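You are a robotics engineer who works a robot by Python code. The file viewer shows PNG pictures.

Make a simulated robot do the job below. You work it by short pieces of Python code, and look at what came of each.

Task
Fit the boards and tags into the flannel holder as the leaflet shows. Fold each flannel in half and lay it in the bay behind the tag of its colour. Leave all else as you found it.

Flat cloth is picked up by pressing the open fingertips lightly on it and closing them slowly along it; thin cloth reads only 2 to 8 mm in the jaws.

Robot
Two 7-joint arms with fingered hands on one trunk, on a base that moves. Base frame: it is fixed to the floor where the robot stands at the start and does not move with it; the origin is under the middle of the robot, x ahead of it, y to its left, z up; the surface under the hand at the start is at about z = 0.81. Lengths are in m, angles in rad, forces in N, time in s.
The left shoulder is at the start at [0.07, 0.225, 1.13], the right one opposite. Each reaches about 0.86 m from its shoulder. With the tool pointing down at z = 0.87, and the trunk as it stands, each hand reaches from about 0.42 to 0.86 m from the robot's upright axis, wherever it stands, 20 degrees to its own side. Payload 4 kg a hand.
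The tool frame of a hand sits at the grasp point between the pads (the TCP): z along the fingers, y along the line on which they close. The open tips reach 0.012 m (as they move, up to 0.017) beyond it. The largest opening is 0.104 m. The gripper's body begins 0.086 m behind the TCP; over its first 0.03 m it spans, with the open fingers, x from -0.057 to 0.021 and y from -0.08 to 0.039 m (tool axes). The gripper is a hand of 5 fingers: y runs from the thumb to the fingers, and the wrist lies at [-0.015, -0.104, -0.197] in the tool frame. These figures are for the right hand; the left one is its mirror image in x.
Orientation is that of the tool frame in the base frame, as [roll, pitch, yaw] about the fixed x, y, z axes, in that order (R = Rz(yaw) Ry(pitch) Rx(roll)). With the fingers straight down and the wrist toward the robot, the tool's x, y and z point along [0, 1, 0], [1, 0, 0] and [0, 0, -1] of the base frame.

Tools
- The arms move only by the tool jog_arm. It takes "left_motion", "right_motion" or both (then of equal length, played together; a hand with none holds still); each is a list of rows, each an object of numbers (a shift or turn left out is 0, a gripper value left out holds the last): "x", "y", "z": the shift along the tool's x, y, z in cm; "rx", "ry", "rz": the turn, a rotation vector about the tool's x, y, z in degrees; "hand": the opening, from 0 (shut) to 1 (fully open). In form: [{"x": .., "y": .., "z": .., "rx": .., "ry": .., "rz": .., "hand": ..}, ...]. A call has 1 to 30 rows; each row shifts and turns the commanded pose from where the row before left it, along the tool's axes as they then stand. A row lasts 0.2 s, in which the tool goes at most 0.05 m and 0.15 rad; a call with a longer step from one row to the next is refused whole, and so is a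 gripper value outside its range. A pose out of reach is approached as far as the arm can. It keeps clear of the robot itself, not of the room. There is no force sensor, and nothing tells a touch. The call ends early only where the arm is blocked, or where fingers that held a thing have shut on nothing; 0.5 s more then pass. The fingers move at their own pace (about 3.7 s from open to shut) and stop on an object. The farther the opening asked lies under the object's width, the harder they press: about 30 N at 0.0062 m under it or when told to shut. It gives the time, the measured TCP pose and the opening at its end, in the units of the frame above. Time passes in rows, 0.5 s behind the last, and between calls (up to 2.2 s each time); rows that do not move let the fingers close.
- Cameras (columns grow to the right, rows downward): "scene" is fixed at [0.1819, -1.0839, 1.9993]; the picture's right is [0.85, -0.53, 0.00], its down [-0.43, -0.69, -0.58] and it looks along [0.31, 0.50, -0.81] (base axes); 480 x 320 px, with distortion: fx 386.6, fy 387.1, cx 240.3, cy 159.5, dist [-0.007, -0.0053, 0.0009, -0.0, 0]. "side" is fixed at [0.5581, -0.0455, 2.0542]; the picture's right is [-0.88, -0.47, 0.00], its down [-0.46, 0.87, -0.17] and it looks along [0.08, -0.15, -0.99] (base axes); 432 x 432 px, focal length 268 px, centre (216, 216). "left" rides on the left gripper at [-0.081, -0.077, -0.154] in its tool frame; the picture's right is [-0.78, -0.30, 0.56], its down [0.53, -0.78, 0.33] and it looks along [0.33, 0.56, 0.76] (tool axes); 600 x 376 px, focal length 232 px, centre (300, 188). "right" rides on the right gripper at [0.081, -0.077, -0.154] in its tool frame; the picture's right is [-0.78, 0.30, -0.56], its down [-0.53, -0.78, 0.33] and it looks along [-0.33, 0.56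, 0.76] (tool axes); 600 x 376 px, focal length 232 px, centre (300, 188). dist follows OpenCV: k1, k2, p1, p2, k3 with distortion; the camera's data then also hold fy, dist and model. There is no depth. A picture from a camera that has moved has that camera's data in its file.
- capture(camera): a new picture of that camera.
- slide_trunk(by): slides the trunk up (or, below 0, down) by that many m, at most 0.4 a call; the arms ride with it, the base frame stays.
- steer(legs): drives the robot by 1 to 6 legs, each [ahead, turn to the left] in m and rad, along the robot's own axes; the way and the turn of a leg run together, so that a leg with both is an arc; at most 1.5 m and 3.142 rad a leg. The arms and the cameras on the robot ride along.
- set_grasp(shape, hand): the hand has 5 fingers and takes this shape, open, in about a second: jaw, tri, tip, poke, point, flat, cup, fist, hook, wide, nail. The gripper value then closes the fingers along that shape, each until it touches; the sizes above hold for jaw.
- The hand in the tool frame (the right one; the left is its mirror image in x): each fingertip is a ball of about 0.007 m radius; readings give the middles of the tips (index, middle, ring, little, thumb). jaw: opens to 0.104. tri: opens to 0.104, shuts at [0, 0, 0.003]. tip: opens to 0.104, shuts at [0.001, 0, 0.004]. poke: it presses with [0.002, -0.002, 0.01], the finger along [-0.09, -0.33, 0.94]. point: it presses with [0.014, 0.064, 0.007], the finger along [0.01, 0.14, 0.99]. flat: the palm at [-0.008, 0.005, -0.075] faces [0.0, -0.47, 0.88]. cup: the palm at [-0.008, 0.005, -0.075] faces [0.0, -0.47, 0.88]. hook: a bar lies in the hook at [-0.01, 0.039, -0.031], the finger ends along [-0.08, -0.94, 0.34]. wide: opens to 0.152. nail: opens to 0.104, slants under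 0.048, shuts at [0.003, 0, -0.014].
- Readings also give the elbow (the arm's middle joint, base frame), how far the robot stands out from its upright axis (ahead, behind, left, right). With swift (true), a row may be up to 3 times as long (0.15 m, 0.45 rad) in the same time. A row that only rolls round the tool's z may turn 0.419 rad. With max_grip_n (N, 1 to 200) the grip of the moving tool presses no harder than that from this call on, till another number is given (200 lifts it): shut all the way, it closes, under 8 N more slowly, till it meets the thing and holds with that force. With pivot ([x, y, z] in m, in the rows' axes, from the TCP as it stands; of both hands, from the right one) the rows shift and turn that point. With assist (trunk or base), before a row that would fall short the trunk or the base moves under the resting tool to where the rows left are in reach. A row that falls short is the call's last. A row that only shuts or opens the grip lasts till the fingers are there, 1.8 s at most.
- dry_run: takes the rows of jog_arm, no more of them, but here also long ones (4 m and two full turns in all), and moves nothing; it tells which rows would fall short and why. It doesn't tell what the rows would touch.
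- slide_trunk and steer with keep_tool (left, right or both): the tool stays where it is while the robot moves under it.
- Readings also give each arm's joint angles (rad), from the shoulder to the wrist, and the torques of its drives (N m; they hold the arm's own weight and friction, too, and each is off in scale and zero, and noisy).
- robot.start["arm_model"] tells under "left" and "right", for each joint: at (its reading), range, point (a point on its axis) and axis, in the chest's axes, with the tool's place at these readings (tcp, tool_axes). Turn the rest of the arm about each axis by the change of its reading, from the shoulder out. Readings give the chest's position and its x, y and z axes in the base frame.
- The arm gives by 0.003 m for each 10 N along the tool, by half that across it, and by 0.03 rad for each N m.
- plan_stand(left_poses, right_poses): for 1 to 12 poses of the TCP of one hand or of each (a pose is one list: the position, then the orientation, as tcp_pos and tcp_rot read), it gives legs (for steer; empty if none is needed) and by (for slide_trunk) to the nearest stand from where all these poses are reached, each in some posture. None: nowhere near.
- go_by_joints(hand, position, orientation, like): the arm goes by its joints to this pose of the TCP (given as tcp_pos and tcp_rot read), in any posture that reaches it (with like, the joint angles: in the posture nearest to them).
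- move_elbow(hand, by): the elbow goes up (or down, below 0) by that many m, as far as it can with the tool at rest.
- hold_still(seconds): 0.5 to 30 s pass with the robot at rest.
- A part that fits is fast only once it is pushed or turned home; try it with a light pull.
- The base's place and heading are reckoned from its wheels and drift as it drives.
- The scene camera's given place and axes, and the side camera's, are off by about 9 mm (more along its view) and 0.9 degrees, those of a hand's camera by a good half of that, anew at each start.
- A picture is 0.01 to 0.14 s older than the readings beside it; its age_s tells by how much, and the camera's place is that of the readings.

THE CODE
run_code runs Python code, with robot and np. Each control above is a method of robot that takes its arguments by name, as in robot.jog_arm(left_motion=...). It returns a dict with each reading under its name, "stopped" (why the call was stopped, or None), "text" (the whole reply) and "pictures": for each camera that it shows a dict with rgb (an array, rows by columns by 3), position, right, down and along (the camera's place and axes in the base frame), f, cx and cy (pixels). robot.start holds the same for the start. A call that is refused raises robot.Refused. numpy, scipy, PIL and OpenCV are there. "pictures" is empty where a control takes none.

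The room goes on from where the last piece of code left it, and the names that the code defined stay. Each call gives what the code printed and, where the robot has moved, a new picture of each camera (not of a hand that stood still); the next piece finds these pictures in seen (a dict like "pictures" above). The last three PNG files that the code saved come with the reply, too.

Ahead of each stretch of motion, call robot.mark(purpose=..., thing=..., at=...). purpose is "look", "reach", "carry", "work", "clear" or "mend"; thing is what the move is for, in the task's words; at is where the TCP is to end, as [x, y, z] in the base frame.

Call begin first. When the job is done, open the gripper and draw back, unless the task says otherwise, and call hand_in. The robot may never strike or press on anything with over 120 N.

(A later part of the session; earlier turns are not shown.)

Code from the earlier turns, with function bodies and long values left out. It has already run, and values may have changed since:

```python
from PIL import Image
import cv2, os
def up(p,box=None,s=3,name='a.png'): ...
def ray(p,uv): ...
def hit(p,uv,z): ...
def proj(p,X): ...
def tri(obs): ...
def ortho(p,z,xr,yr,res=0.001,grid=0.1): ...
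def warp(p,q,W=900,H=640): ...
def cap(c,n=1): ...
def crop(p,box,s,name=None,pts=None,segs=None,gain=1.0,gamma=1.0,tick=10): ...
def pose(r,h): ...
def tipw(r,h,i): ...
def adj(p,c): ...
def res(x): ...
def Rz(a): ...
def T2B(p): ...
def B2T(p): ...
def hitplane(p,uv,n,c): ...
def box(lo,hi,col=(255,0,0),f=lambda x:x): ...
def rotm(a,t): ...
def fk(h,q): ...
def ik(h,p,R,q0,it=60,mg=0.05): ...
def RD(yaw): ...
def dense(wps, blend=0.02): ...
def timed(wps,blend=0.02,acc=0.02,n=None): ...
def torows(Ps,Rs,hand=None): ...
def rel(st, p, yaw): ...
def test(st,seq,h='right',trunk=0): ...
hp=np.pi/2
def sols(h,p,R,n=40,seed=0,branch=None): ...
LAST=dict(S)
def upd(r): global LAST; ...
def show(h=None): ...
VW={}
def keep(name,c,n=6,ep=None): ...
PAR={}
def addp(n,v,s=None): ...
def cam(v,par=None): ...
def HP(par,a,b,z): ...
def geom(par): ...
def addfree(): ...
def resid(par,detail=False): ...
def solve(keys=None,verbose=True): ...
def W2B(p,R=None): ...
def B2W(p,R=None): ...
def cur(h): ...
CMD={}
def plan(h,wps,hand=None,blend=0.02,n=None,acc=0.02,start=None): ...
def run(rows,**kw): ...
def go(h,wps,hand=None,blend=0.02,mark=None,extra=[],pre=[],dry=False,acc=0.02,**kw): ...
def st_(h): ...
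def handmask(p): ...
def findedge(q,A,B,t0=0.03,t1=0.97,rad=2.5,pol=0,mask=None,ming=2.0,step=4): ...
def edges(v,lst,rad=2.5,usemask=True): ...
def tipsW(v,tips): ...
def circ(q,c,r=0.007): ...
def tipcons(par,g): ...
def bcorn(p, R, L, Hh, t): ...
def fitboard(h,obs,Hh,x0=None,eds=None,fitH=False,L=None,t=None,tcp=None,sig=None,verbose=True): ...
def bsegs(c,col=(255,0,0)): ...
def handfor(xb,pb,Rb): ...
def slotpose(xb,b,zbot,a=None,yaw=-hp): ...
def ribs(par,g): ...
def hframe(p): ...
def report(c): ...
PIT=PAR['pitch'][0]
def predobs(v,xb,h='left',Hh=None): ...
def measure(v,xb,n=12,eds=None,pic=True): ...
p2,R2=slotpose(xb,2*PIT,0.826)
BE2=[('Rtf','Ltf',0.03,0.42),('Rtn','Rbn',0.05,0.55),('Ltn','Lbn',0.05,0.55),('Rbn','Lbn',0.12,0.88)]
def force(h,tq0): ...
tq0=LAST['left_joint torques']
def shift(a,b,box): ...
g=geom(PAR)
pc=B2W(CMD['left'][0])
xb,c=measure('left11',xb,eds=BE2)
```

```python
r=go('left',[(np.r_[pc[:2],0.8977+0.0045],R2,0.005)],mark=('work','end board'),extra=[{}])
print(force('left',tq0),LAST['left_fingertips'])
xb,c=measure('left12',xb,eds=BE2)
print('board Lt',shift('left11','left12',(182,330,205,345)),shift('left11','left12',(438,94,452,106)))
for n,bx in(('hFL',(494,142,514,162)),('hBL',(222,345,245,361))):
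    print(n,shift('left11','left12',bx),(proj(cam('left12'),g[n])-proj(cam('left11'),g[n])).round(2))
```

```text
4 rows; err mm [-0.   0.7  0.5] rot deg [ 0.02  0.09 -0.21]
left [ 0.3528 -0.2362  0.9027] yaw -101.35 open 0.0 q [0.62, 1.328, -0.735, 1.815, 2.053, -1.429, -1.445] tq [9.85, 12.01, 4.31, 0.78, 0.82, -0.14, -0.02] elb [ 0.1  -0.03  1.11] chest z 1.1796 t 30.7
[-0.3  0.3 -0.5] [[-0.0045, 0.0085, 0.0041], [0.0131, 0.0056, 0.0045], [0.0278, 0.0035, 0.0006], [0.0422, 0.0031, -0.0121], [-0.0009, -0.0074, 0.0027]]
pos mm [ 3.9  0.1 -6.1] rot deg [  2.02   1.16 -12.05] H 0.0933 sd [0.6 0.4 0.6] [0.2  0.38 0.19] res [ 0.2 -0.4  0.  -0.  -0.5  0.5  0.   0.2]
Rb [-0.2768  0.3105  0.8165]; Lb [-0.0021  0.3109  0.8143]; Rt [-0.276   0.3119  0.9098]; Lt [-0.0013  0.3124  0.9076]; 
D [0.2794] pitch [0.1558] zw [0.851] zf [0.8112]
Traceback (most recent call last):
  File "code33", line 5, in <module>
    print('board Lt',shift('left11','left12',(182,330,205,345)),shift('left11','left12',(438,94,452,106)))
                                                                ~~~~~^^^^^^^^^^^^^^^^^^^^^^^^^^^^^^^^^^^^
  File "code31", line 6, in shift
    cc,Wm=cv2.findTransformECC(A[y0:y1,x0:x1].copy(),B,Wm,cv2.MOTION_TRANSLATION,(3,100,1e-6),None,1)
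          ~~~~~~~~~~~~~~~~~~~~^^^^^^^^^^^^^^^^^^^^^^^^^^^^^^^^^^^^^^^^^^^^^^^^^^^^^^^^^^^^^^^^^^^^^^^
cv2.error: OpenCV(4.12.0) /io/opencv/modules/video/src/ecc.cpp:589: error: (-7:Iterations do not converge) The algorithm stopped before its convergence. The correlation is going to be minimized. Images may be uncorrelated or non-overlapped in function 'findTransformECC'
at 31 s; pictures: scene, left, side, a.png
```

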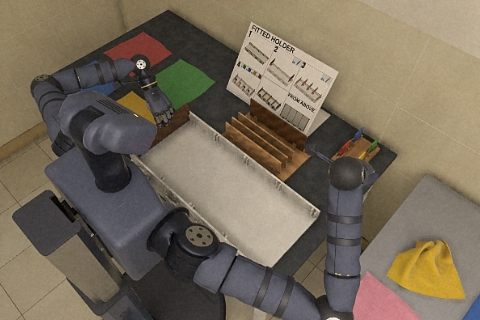

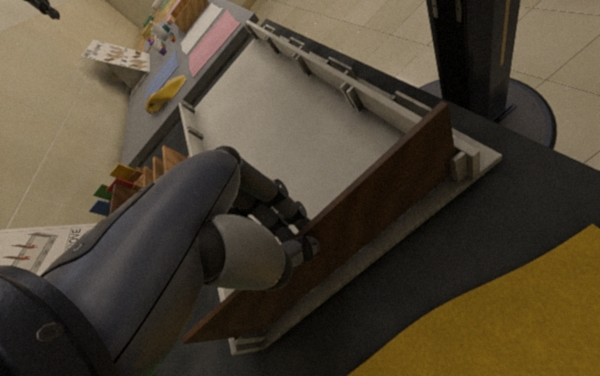

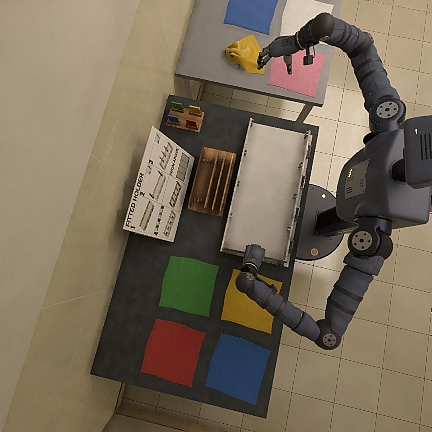

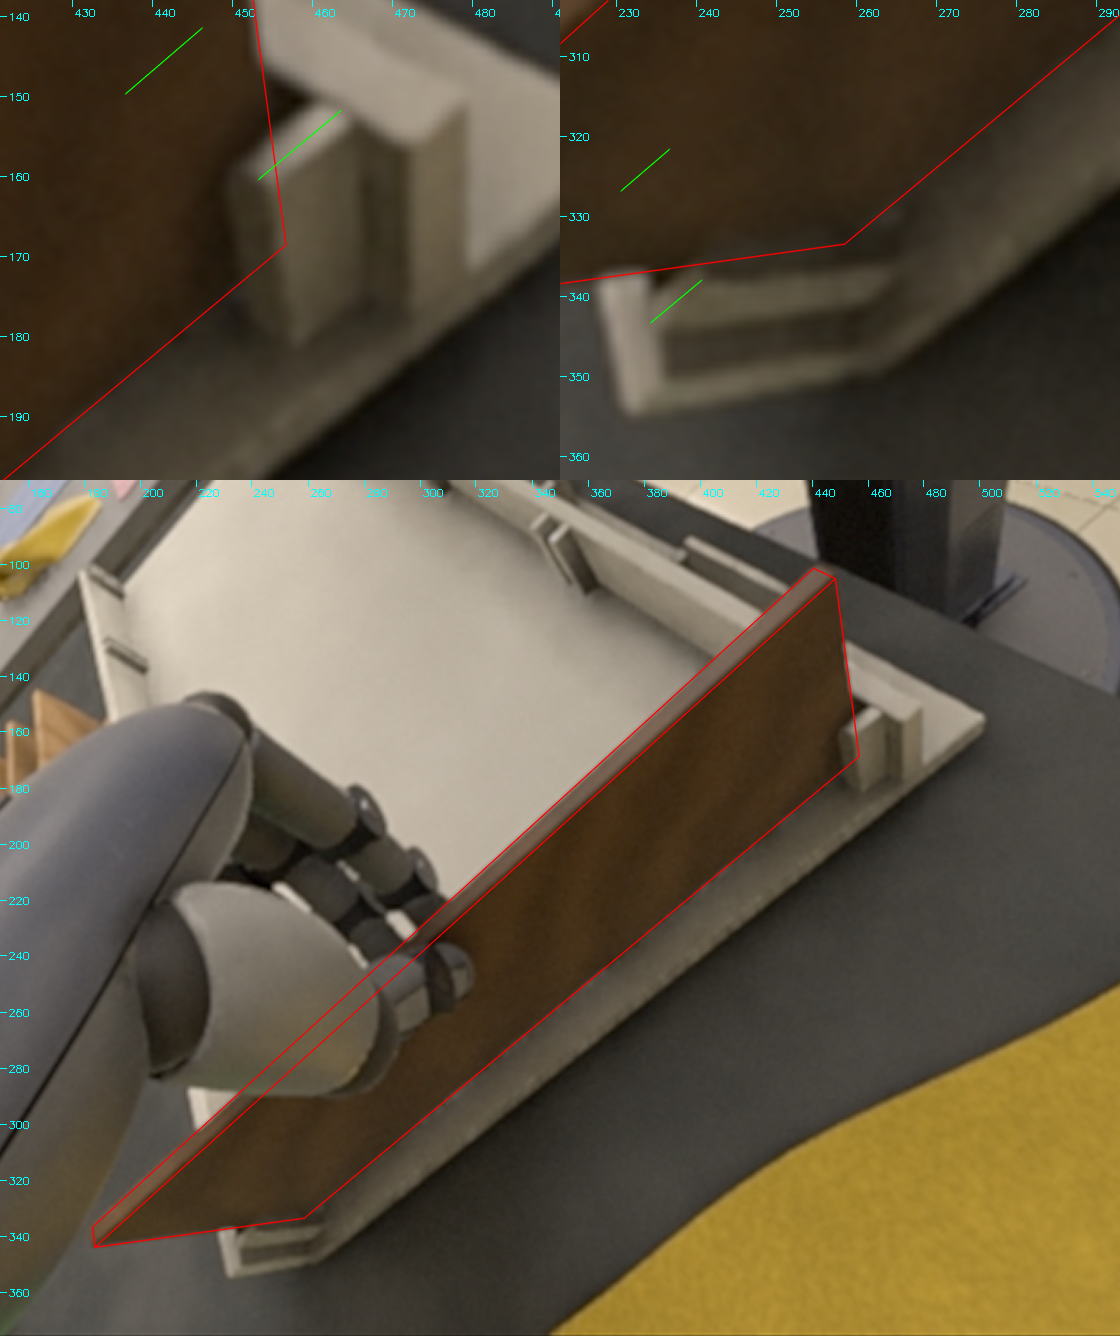

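```python
p1,R1=slotpose(xb,2*PIT,0.855);p2,_=slotpose(xb,2*PIT,0.8165)
r=go('left',[(p1,R1,0.012)],mark=('mend','end board'))
r=go('left',[(p2,R1,0.008)],mark=('work','end board'))
tq0=LAST['left_joint torques']
def step(dz,h='left',v=0.004):
    pc,Rc=B2W(*CMD[h]);rows,end=plan(h,[(pc+[0,0,dz],Rc,v)]);CMD[h]=end;run({h:rows})
    p,R=cur(h);print('cmd z %.4f meas %.4f err %.1f'%(pc[2]+dz,p[2],(p[2]-pc[2]-dz)*1000),'F',force(h,tq0),'t',LAST['t'])
for dz in(-0.003,-0.002,-0.002,-0.003,-0.008): step(dz)
keep('left13','left',10)
```

```text
4 rows; err mm [-0.2 -0.  -0.2] rot deg [-0.09 -0.    0.32]
left [ 0.3516 -0.2367  0.9421] yaw -101.15 open 0.0 q [0.677, 1.354, -0.691, 1.861, 2.08, -1.485, -1.368] tq [8.6, 12.55, 3.98, 0.97, 0.84, 0.01, -0.11] elb [ 0.1  -0.03  1.12] chest z 1.1797 t 32.6
5 rows; err mm [ 0.6 -2.1 11.8] rot deg [-0.38 -0.59  0.03]
left [ 0.3525 -0.2388  0.9156] yaw -101.46 open 0.0002 q [0.625, 1.337, -0.71, 1.84, 2.053, -1.436, -1.424] tq [0.01, 11.06, -3.88, -0.31, -1.9, -0.54, -0.22] elb [ 0.1  -0.03  1.12] chest z 1.1798 t 33.9
cmd z 0.9008 meas 0.9130 err 12.2 F [-1.   0.2  0.2] t 34.4
cmd z 0.8988 meas 0.9124 err 13.6 F [-0.6  0.3  3. ] t 34.9
cmd z 0.8968 meas 0.9097 err 12.9 F [-0.  -0.3  0.1] t 35.4
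cmd z 0.8938 meas 0.9064 err 12.6 F [-0.7 -0.8 -0.1] t 35.8
cmd z 0.8858 meas 0.8951 err 9.3 F [-2.6  0.1 -7.2] t 36.9
at 37 s; pictures: scene, left, side
```

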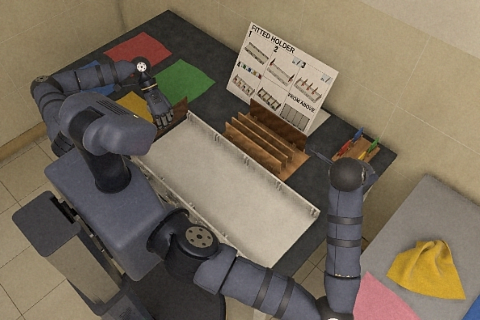

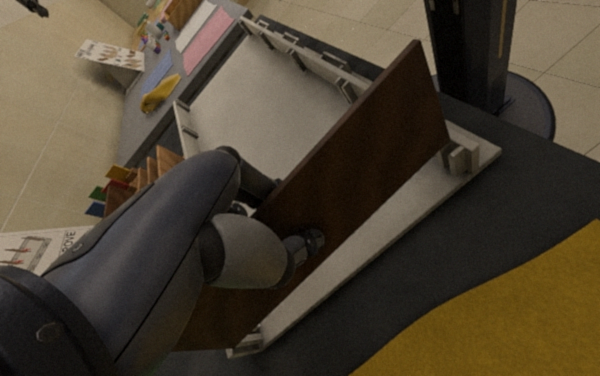

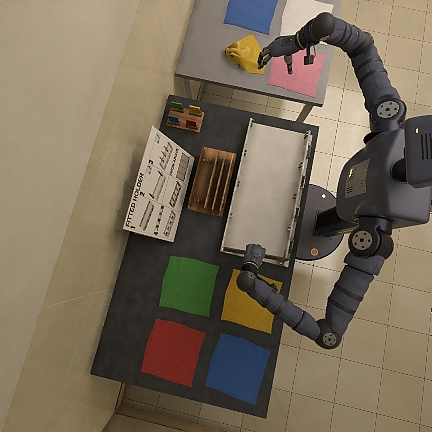

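```python
print(LAST['left_fingertips'],LAST['left_opening'])
keep('left13','left',16)
q=cam('left13');g=geom(PAR)
sg=[(g[n+'t'],g[n+'w'],(0,255,0)) for n in['s%d%s%s'%(j,w,s) for j in range(5) for w in 'BF' for s in 'lr']]
crop(q,(140,20,520,376),3.2,'a.png',gain=1.3,gamma=0.6,tick=20)
Image.fromarray(np.hstack([crop(q,b,10,gain=1.3,gamma=0.7,segs=sg,tick=5) for b in((425,120,495,185),(205,310,275,375))])).save('b.png')
```

```text
[[-0.0048, 0.0088, 0.005], [0.0099, 0.0069, 0.0048], [0.028, 0.0019, -0.0006], [0.0422, 0.0031, -0.0121], [-0.0071, -0.0044, 0.0019]] 0.0
at 37 s; pictures: a.png, b.png
```

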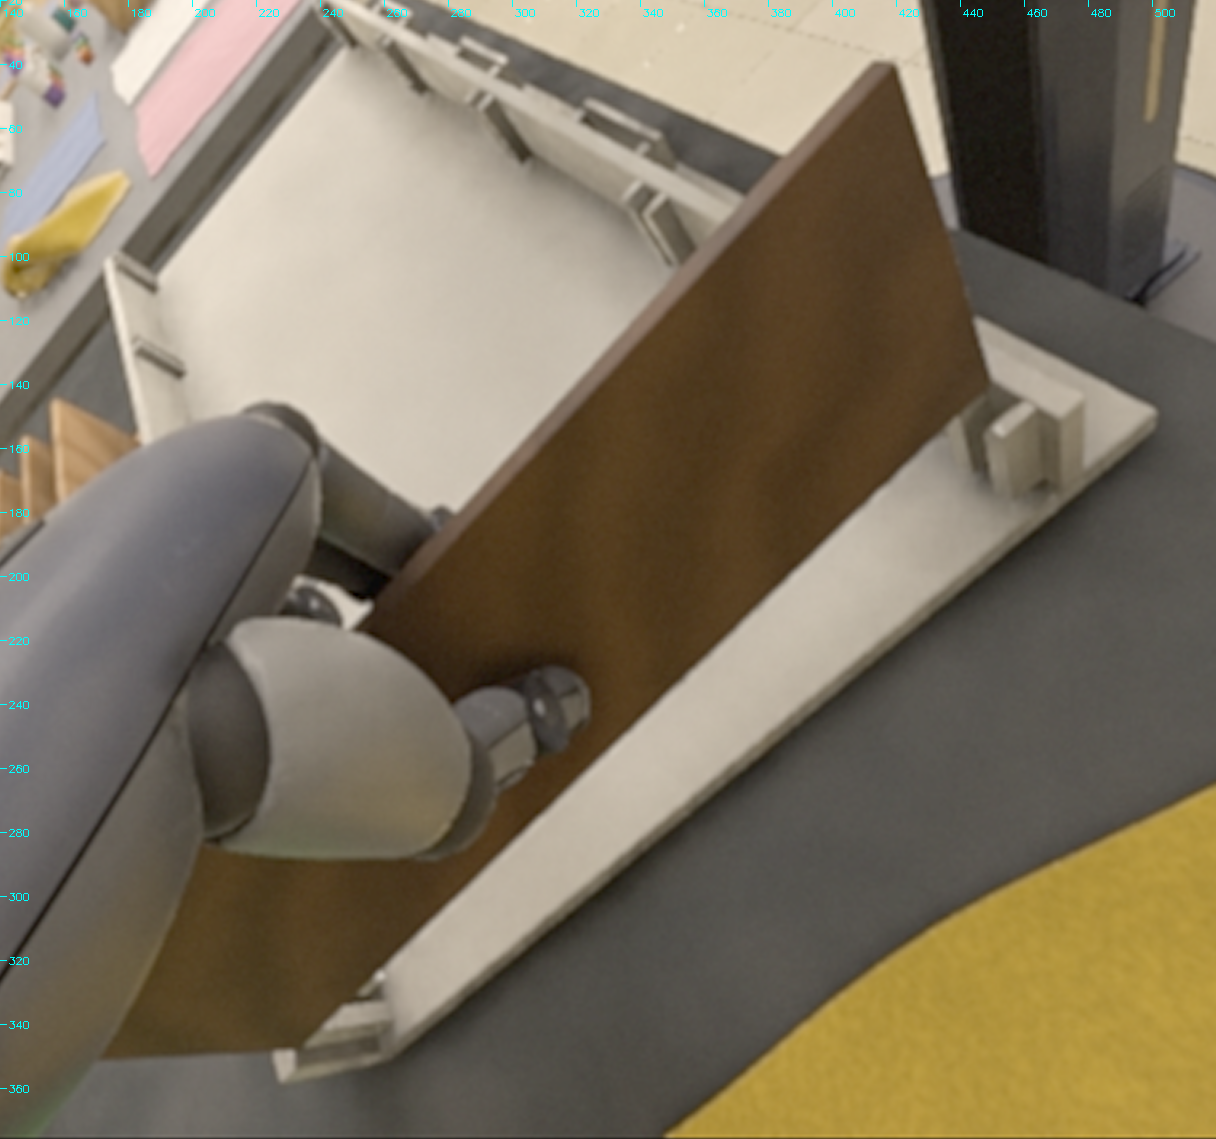

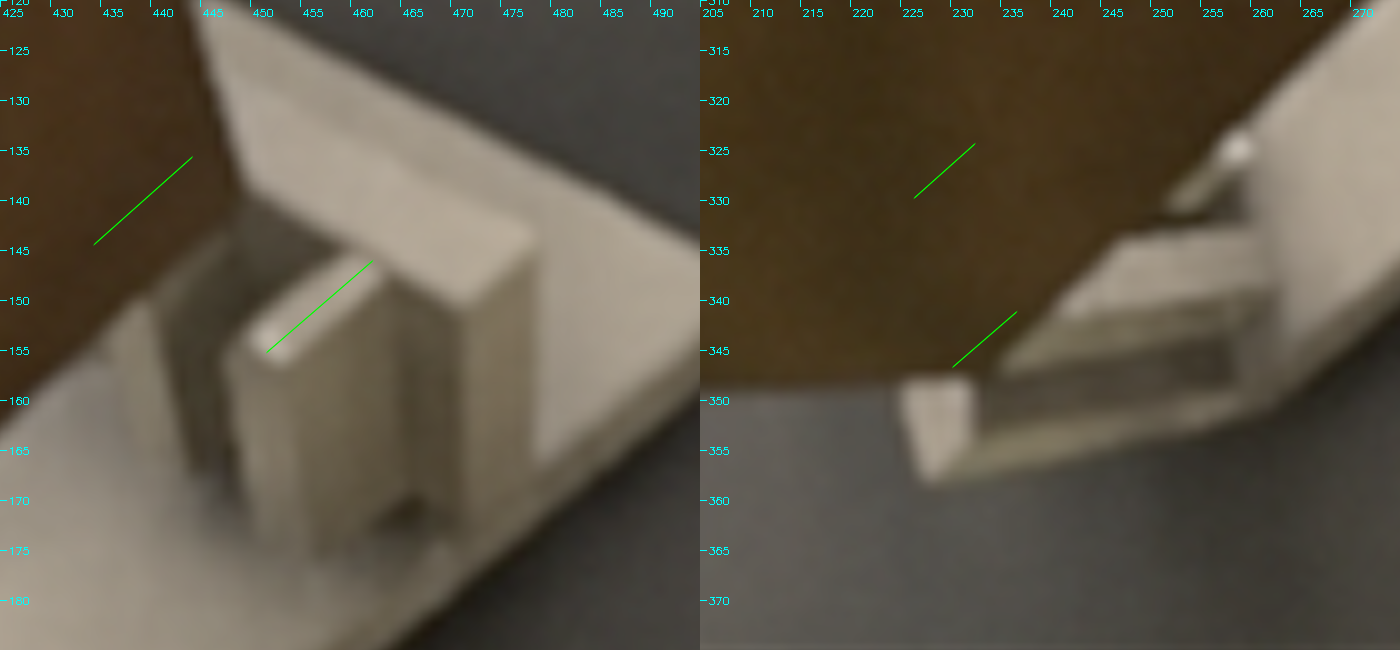

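```python
BE3=[('Rtf','Ltf',0.03,0.5),('Rtn','Rbn'),('Ltn','Lbn',0.5,0.95),('Rbn','Lbn',0.06,0.94)]
xb,c=fitboard('left',{'left13':dict(Rtn=(418.7,39.5),Rtf=(412.5,38.7),Rbn=(450,140),Lbn=(234.5,347.5))},xb[6],x0=[0.003,0,-0.05,0.03,0,-0.28],eds={'left13':BE3},sig=[0.01,0.004,0.02,0.2,0.2,0.3])
report(c)
p1,R1=slotpose(xb,2*PIT,0.856);print(p1,cur('left')[0])
p0,R0=cur('left');pc,Rc=B2W(*CMD['left'])
r=go('left',[(np.r_[pc[:2],p0[2]+0.003],Rc,0.005),(p1+[0,0,0.001],R1,0.005)],mark=('mend','end board'),blend=0.002,extra=[{}])
print(LAST['left_fingertips'])
keep('left14','left',12)
crop(VW['left14'],(140,20,520,376),3.2,'b.png',gain=1.3,gamma=0.6,tick=20,segs=bsegs(predobs('left14',xb)))
```

```text
pos mm [  3.9   7.2 -49.2] rot deg [  7.19   0.12 -15.32] H 0.0933 sd [0.8 0.8 0.6] [0.37 0.31 0.26] res [ 2.2  1.1 -1.   0.7 -0.3 -0.9 -1.4  0.3 -0.9  0.2  0.5 -0.3 -0.2  0.7  0.2  0.7]
Rb [-0.2786  0.3064  0.8518]; Lb [-0.0042  0.3201  0.8513]; Rt [-0.278   0.2983  0.9447]; Lt [-0.0037  0.312   0.9443]; 
D [0.2794] pitch [0.1558] zw [0.851] zf [0.8112]
[ 0.353  -0.2356  0.8995] [ 0.3515 -0.2379  0.8951]
11 rows; err mm [-0.6  0.2 -0.7] rot deg [0.08 0.14 0.04]
left [ 0.3524 -0.2354  0.8998] yaw -104.77 open 0.0 q [0.579, 1.316, -0.707, 1.768, 2.112, -1.456, -1.564] tq [8.89, 12.47, 3.98, 0.91, 0.99, -0.31, -0.14] elb [ 0.1  -0.03  1.11] chest z 1.1797 t 39.1
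[[-0.0066, 0.0118, 0.0059], [0.0095, 0.0051, 0.0036], [0.0267, -0.0006, -0.002], [0.0422, 0.0031, -0.0121], [-0.0092, -0.0031, 0.001]]
at 39 s; pictures: scene, left, side, b.png
```

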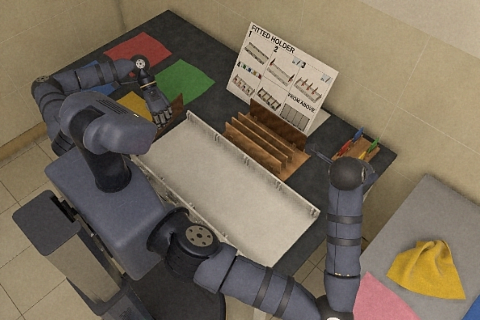

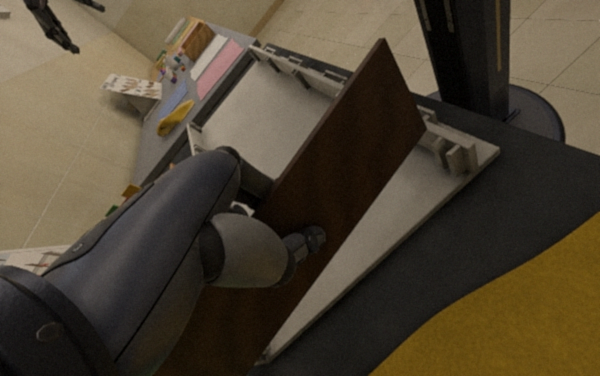

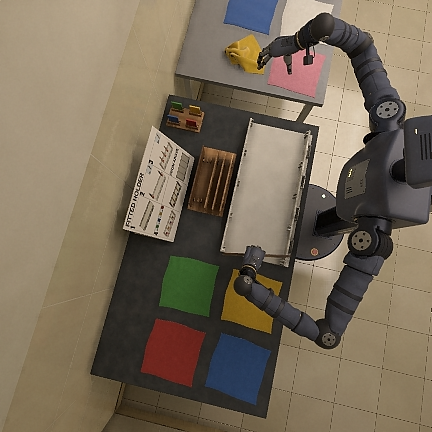

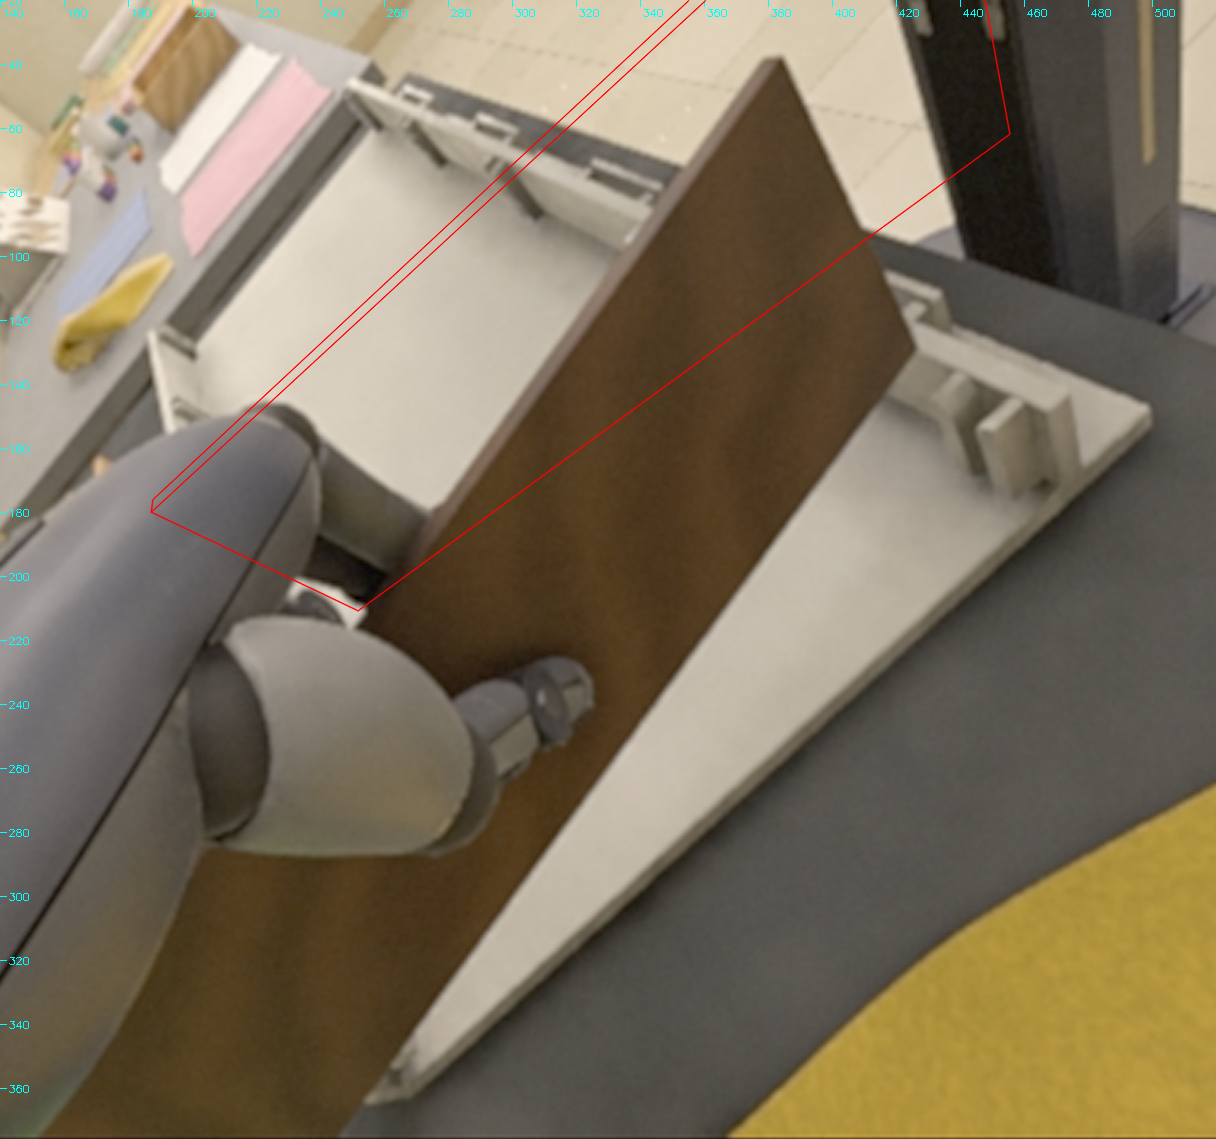

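```python
BE4=[('Rtf','Ltf',0.03,0.48),('Rtn','Rbn'),('Rbn','Lbn',0.04,0.94)]
keep('scene14','scene',6);keep('side14','side',4)
xb,c=fitboard('left',{'left14':dict(Rtn=(383.7,37.8),Rtf=(377.5,38.7),Rbn=(426.5,128.5))},xb[6],x0=[0.005,0.007,-0.049,0.12,0,-0.45],eds={'left14':BE4},sig=[0.003,0.01,0.002,0.2,0.1,0.3])
report(c)
crop(cam('left14'),(140,20,520,376),3,'a.png',gain=1.3,gamma=0.6,tick=20,segs=bsegs(c))
Image.fromarray(np.hstack([crop(cam('scene14'),(135,70,205,150),8,gamma=0.6,segs=bsegs(c)),crop(cam('side14'),(215,225,305,305),8,gamma=0.6,segs=bsegs(c))])).save('b.png')
```

```text
pos mm [  3.3   9.4 -47.5] rot deg [  9.63   0.   -25.95] H 0.0933 sd [1.  1.8 1. ] [0.62 0.35 0.32] res [ 1.4  0.2 -0.2  0.2  0.4  0.2 -0.7  0.3  0.2 -0.3  0.1 -0.1]
Rb [-0.2777  0.2883  0.8558]; Lb [-0.0077  0.339   0.8542]; Rt [-0.2764  0.2842  0.9489]; Lt [-0.0064  0.3349  0.9473]; 
D [0.2794] pitch [0.1558] zw [0.851] zf [0.8112]
at 39 s; pictures: a.png, b.png
```

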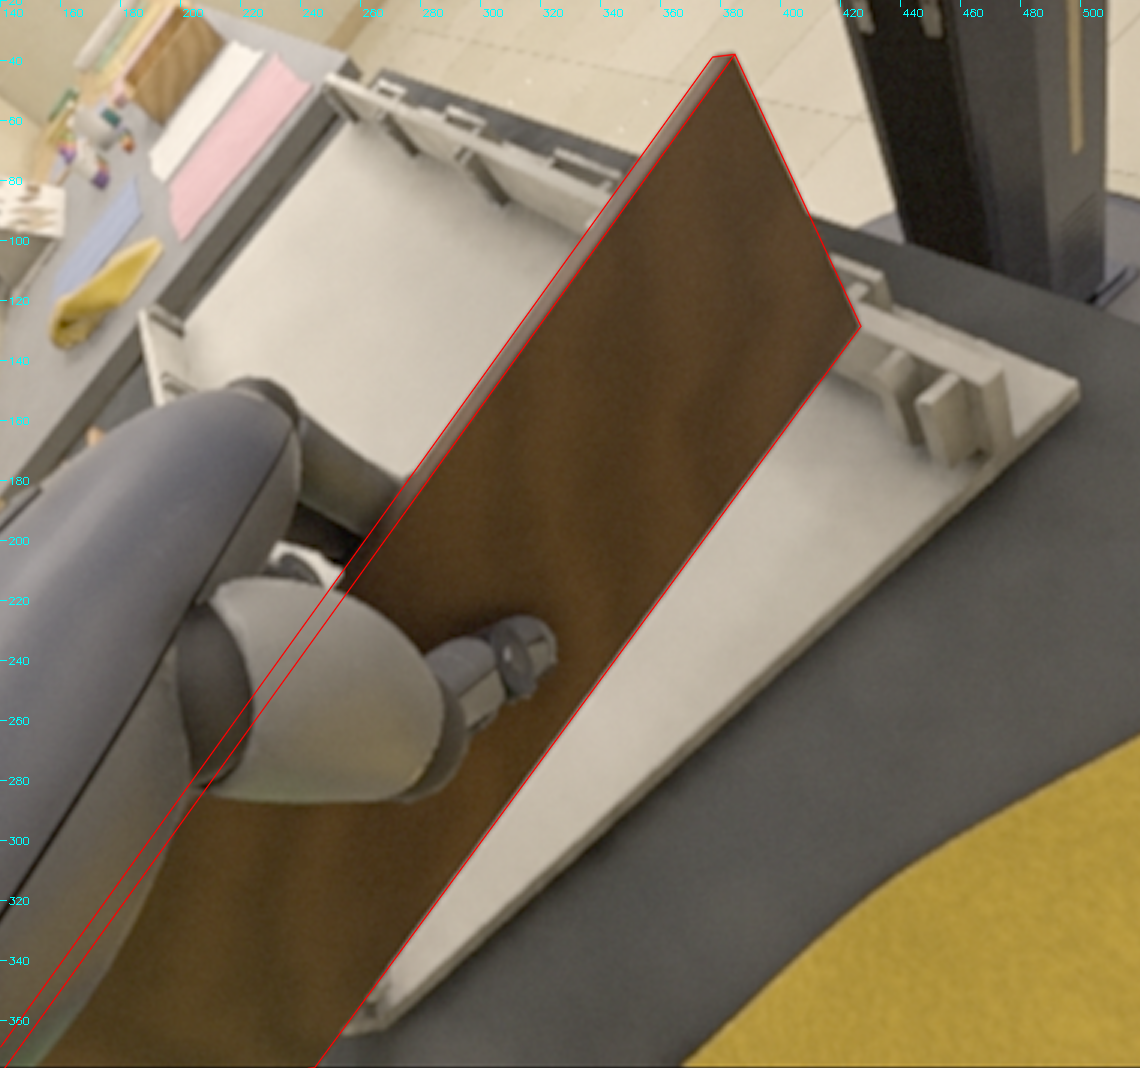

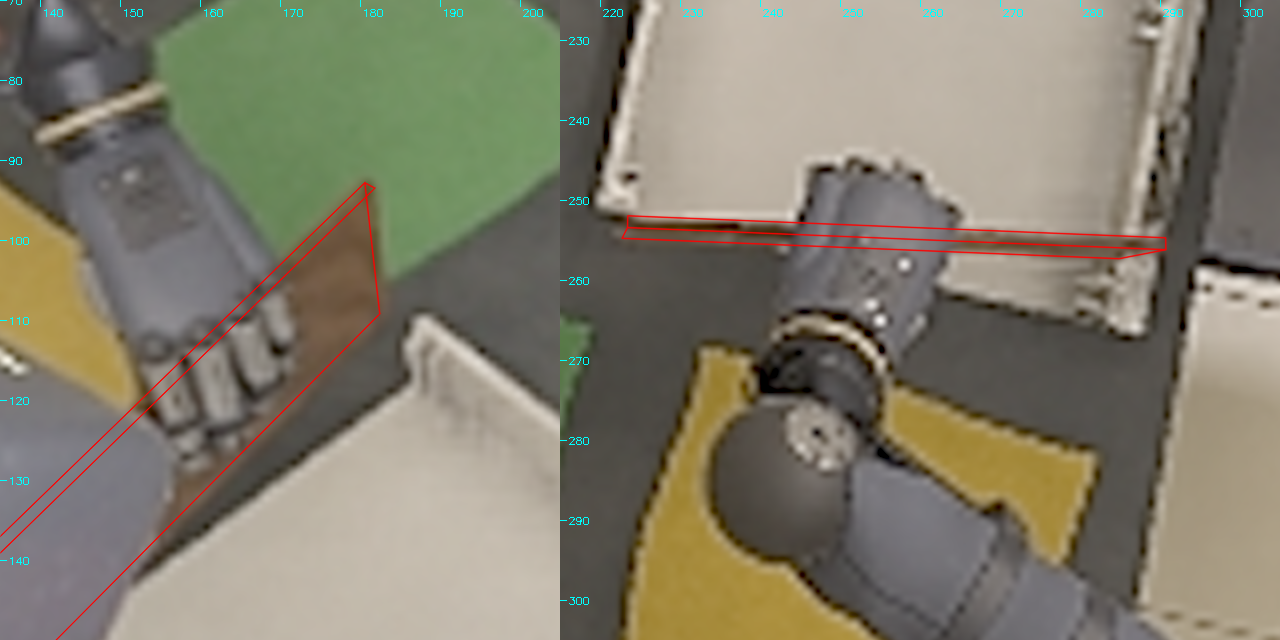

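```python
p1,R1=slotpose(xb,2*PIT,0.856)
r=go('left',[(p1,R1,0.012)],mark=('mend','end board'),extra=[{}],acc=0.008)
print(LAST['left_fingertips'])
keep('left15','left',12);keep('scene15','scene',6);keep('side15','side',4)
xb,c=fitboard('left',{},xb[6],x0=xb[:6],eds={'left15':BE4},sig=[0.003,0.01,0.001,0.2,0.1,0.3])
report(c)
q=cam('left15');sg=bsegs(c)+[(g[n+'t'],g[n+'w'],(0,255,0)) for n in['s%d%s%s'%(j,w,s) for j in range(5) for w in 'BF' for s in 'lr']]
crop(q,(140,20,520,376),3,'a.png',gain=1.3,gamma=0.6,tick=20,segs=sg)
Image.fromarray(np.hstack([crop(cam('scene15'),(135,70,205,150),8,gamma=0.6,segs=bsegs(c)),crop(cam('side15'),(215,225,305,305),8,gamma=0.6,segs=bsegs(c))])).save('b.png')
```

```text
7 rows; err mm [-0.3  0.2 -0.1] rot deg [-0.08  0.12 -0.14]
left [ 0.3548 -0.2351  0.9007] yaw -115.74 open 0.0 q [0.634, 1.227, -0.712, 1.684, 2.1, -1.628, -1.698] tq [10.29, 11.91, 3.92, 1.74, 0.91, -0.39, -0.07] elb [ 0.12 -0.04  1.09] chest z 1.1797 t 40.7
[[-0.0066, 0.0118, 0.0059], [0.0122, 0.0034, 0.004], [0.0267, -0.0006, -0.002], [0.0422, 0.0031, -0.0121], [-0.0092, -0.0031, 0.001]]
pos mm [  2.1   9.6 -48. ] rot deg [  9.55   0.63 -25.75] H 0.0933 sd [0.9 1.4 0.9] [0.52 0.33 0.3 ] res [ 0.1  0.  -0.2  0.3 -0.1  0. ]
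Rb [-0.2776  0.3124  0.8553]; Lb [-0.0029  0.3111  0.8576]; Rt [-0.2784  0.3129  0.9486]; Lt [-0.0037  0.3116  0.9509]; 
D [0.2794] pitch [0.1558] zw [0.851] zf [0.8112]
at 41 s; pictures: scene, left, side, a.png, b.png
```

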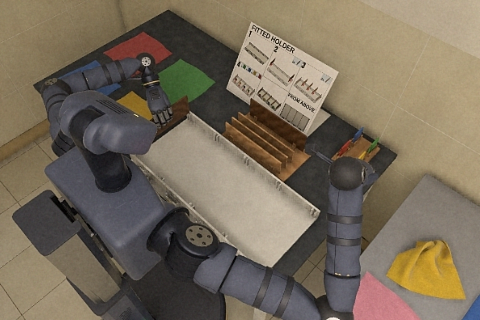

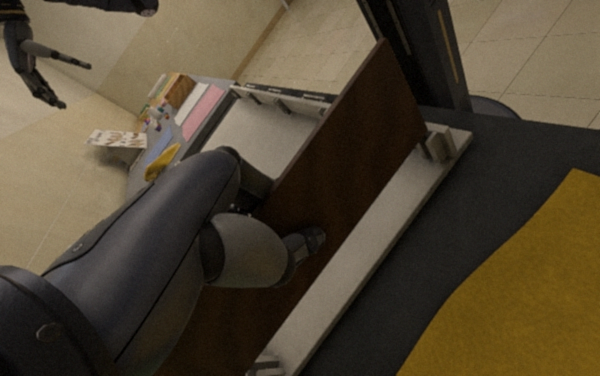

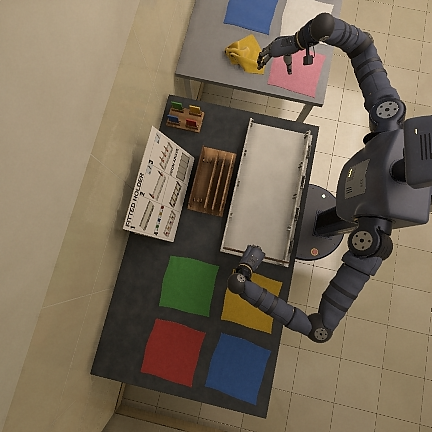

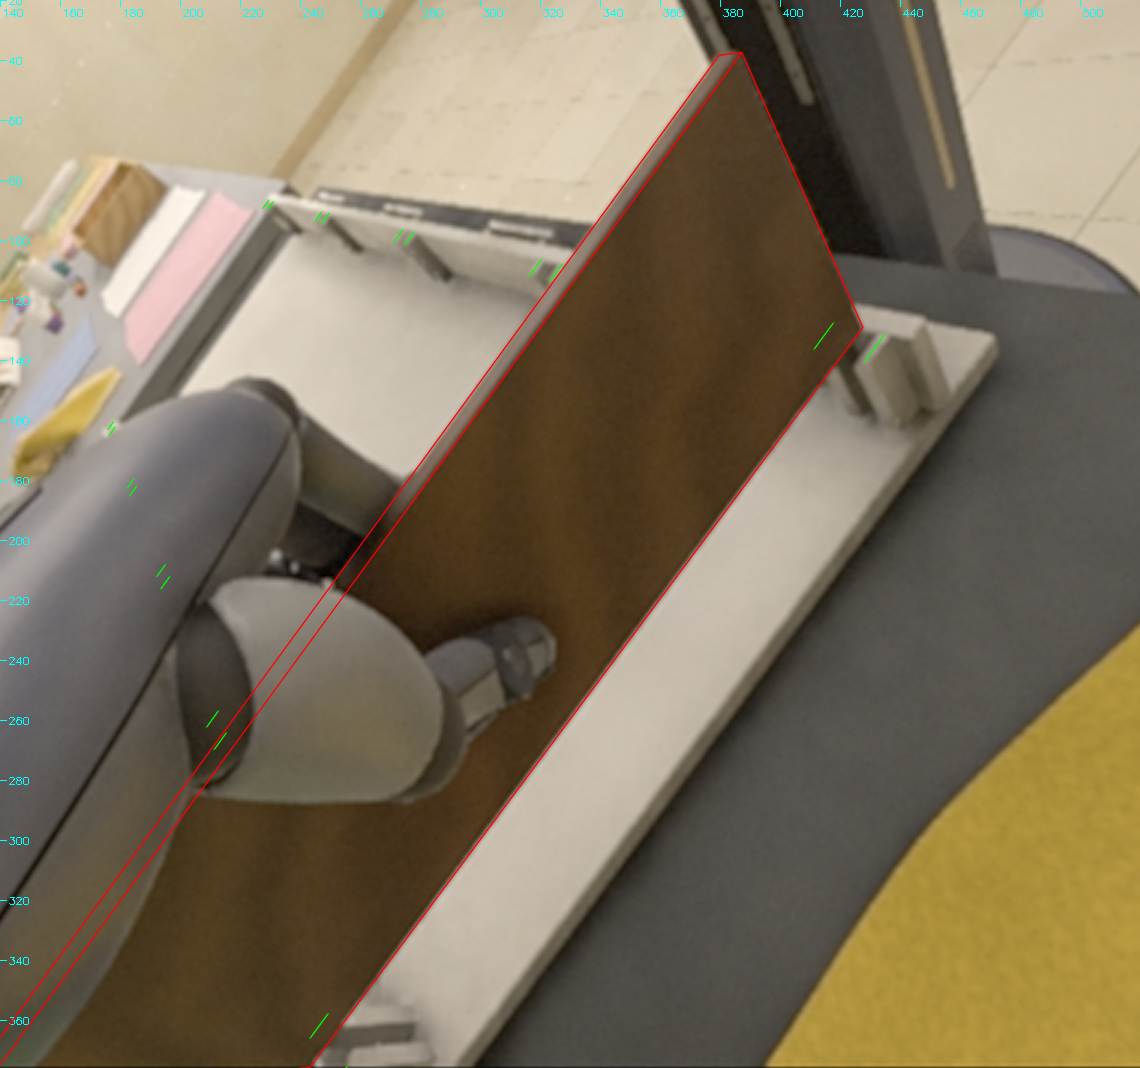

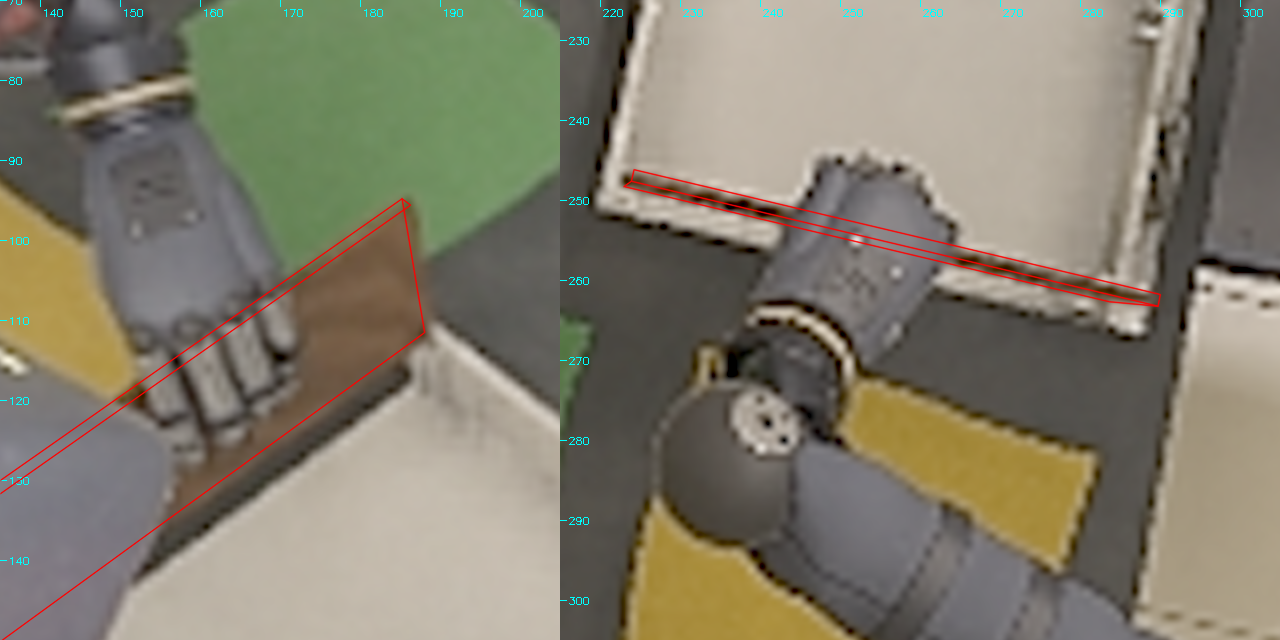

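```python
tq0=LAST['left_joint torques']
def step(dz,h='left',v=0.004,d=(0,0)):
    pc,Rc=B2W(*CMD[h]);tg=pc+[d[0],d[1],dz];rows,end=plan(h,[(tg,Rc,v)]);CMD[h]=end;run({h:rows})
    p,R=cur(h);e=(p[2]-tg[2])*1000;print('cmd z %.4f meas %.4f err %.1f'%(tg[2],p[2],e),'F',force(h,tq0),'t',LAST['t']);return e
robot.mark(purpose='work',thing='end board',at=list(map(float,W2B(cur('left')[0]-[0,0,0.045]))))
e=step(-0.011,d=(0.0003,0))
if e<1.8:
    e=step(-0.0315,v=0.008)
    if e<1.8:
        e=step(-0.003); e=step(-0.008)
keep('left16','left',12)
xb,c=fitboard('left',{},xb[6],x0=xb[:6],eds={'left16':[('Rtf','Ltf',0.03,0.48),('Rtn','Rbn',0.05,0.55),('Rbn','Lbn',0.1,0.85)]},sig=[0.003,0.01,0.002,0.2,0.1,0.3])
report(c)
```

```text
cmd z 0.8898 meas 0.8891 err -0.7 F [ 0.5 -1.8  0. ] t 41.9
cmd z 0.8583 meas 0.8577 err -0.6 F [ 1.4 -2.6 -0.1] t 43.5
cmd z 0.8553 meas 0.8559 err 0.6 F [ 0.1 -0.3  4.2] t 44.0
cmd z 0.8473 meas 0.8551 err 7.8 F [ 0.5  0.8 16.7] t 44.9
pos mm [  3.4   6.3 -51.2] rot deg [  8.82   0.52 -26.18] H 0.0933 sd [1.2 2.6 1.8] [0.83 0.38 0.35] res [ 0.3 -0.1 -0.4  0.5 -0.3  0.1]
Rb [-0.275   0.3127  0.8126]; Lb [-0.0003  0.3139  0.8144]; Rt [-0.2756  0.3144  0.9058]; Lt [-0.0009  0.3156  0.9077]; 
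D [0.2794] pitch [0.1558] zw [0.851] zf [0.8112]
at 45 s; pictures: scene, left, side
```

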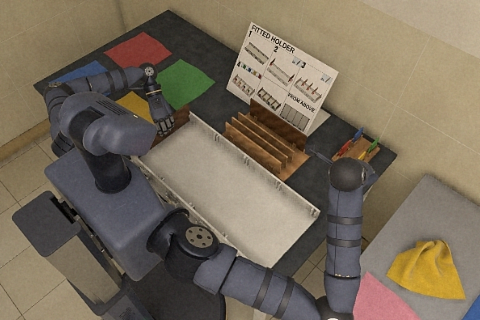

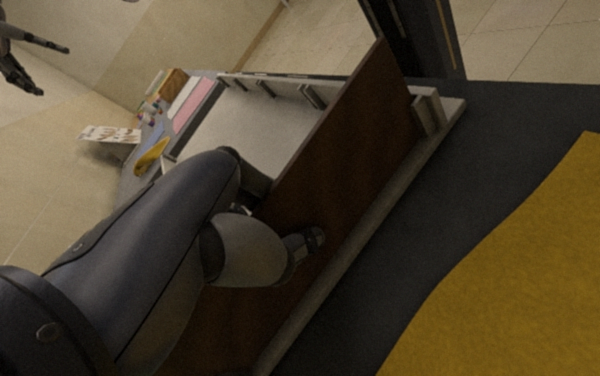

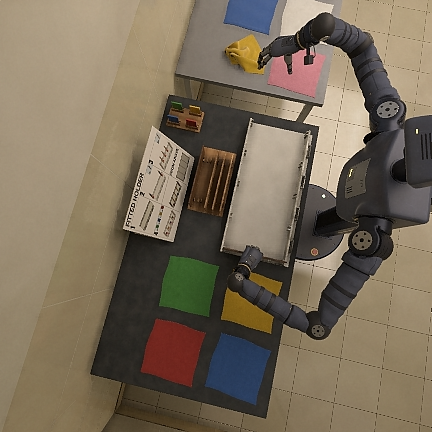

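```python
def sh2(a,b,box):
    try: return shift(a,b,box)
    except Exception as ex: return None
prev='left16'
for i,dz in enumerate((0.0100,0.0015)):
    step(dz); v='left17%d'%i; keep(v,'left',14)
    print(' board top corner',sh2('left16',v,(372,32,394,50)),'holder',sh2('left16',v,(450,92,472,116)),'pred',(proj(cam(v),g['hFL'])-proj(cam('left16'),g['hFL'])).round(2))
print('1mm down at Rt, hFL',(proj(cam(v),c['Rtn']+[0,0,-0.001])-proj(cam(v),c['Rtn'])).round(2),(proj(cam(v),g['hFL']+[0,0,-0.001])-proj(cam(v),g['hFL'])).round(2))
Image.fromarray(np.hstack([crop(VW[v],(365,25,475,165),4.2,gain=1.3,gamma=0.6) for v in('left16','left170','left171')])).save('a.png')
```

```text
cmd z 0.8573 meas 0.8560 err -1.3 F [ 0.9 -1.2 -0.5] t 45.8
 board top corner (array([0.35, 2.79]), 0.996) holder (array([-0.81,  1.67]), 0.998) pred [-0.66  1.51]
cmd z 0.8588 meas 0.8581 err -0.7 F [ 0.9 -1.2 -1.7] t 46.5
 board top corner (array([0.62, 2.87]), 0.997) holder (array([-0.25,  2.83]), 0.998) pred [0.22 2.82]
1mm down at Rt, hFL [0.63 1.38] [0.2 0.8]
at 46 s; pictures: scene, left, side, a.png
```

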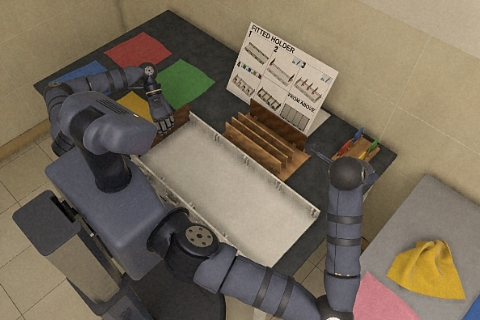

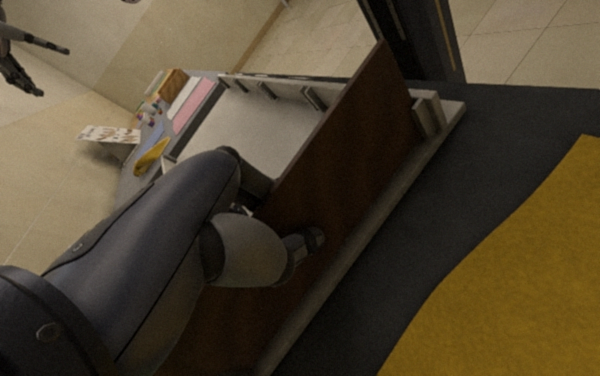

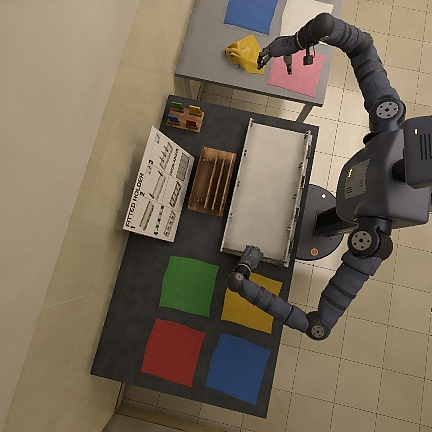

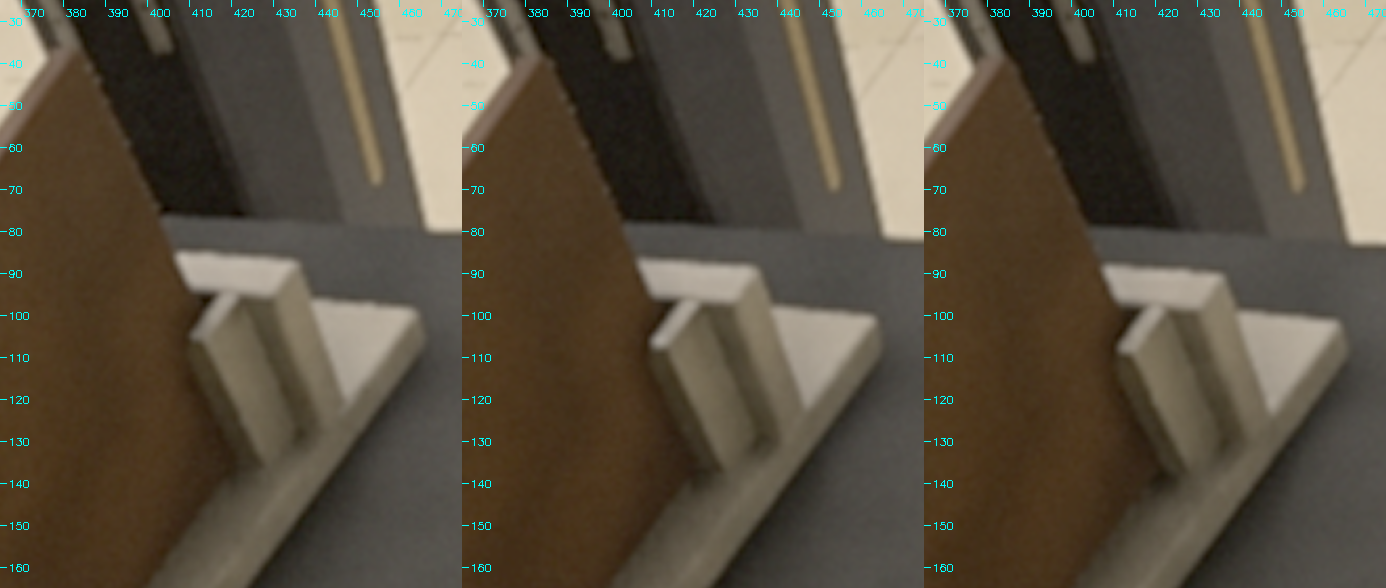

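```python
step(-0.004)
pc,Rc=B2W(*CMD['left'])
r=go('left',[(pc+[0,0,0.003],Rc,0.002),(pc+[0,0,0.085],Rc,0.025)],pre=[{'hand':0.3}],mark=('clear','end board'),blend=0)
print(LAST['left_fingertips'])
keep('left18','left',10)
cs0=bcorn(HP(PAR,-PAR['hD'][0]/2,2*PIT,0.9045),RD(-hp+PAR['H'][2]),PAR['bL'][0],0.0933,0.006)
crop(cam('left18'),(140,20,560,376),3,'a.png',gain=1.3,gamma=0.6,tick=20,segs=bsegs(cs0))
```

```text
cmd z 0.8548 meas 0.8559 err 1.1 F [0.9 0.6 3.3] t 47.0
7 rows; err mm [-0.4  0.5 -0.3] rot deg [-0.03 -0.03 -0.13]
left [ 0.355  -0.2349  0.9395] yaw -115.75 open 0.0302 q [0.705, 1.253, -0.695, 1.716, 2.149, -1.677, -1.628] tq [9.47, 11.57, 3.42, 0.97, 0.91, -0.32, -0.13] elb [ 0.12 -0.04  1.1 ] chest z 1.1788 t 49.8
[[-0.0058, 0.023, 0.0043], [0.0108, 0.0228, 0.0034], [0.0278, 0.0229, -0.0006], [0.0427, 0.025, -0.0123], [0.0001, -0.0233, 0.0035]]
at 50 s; pictures: scene, left, side, a.png
```

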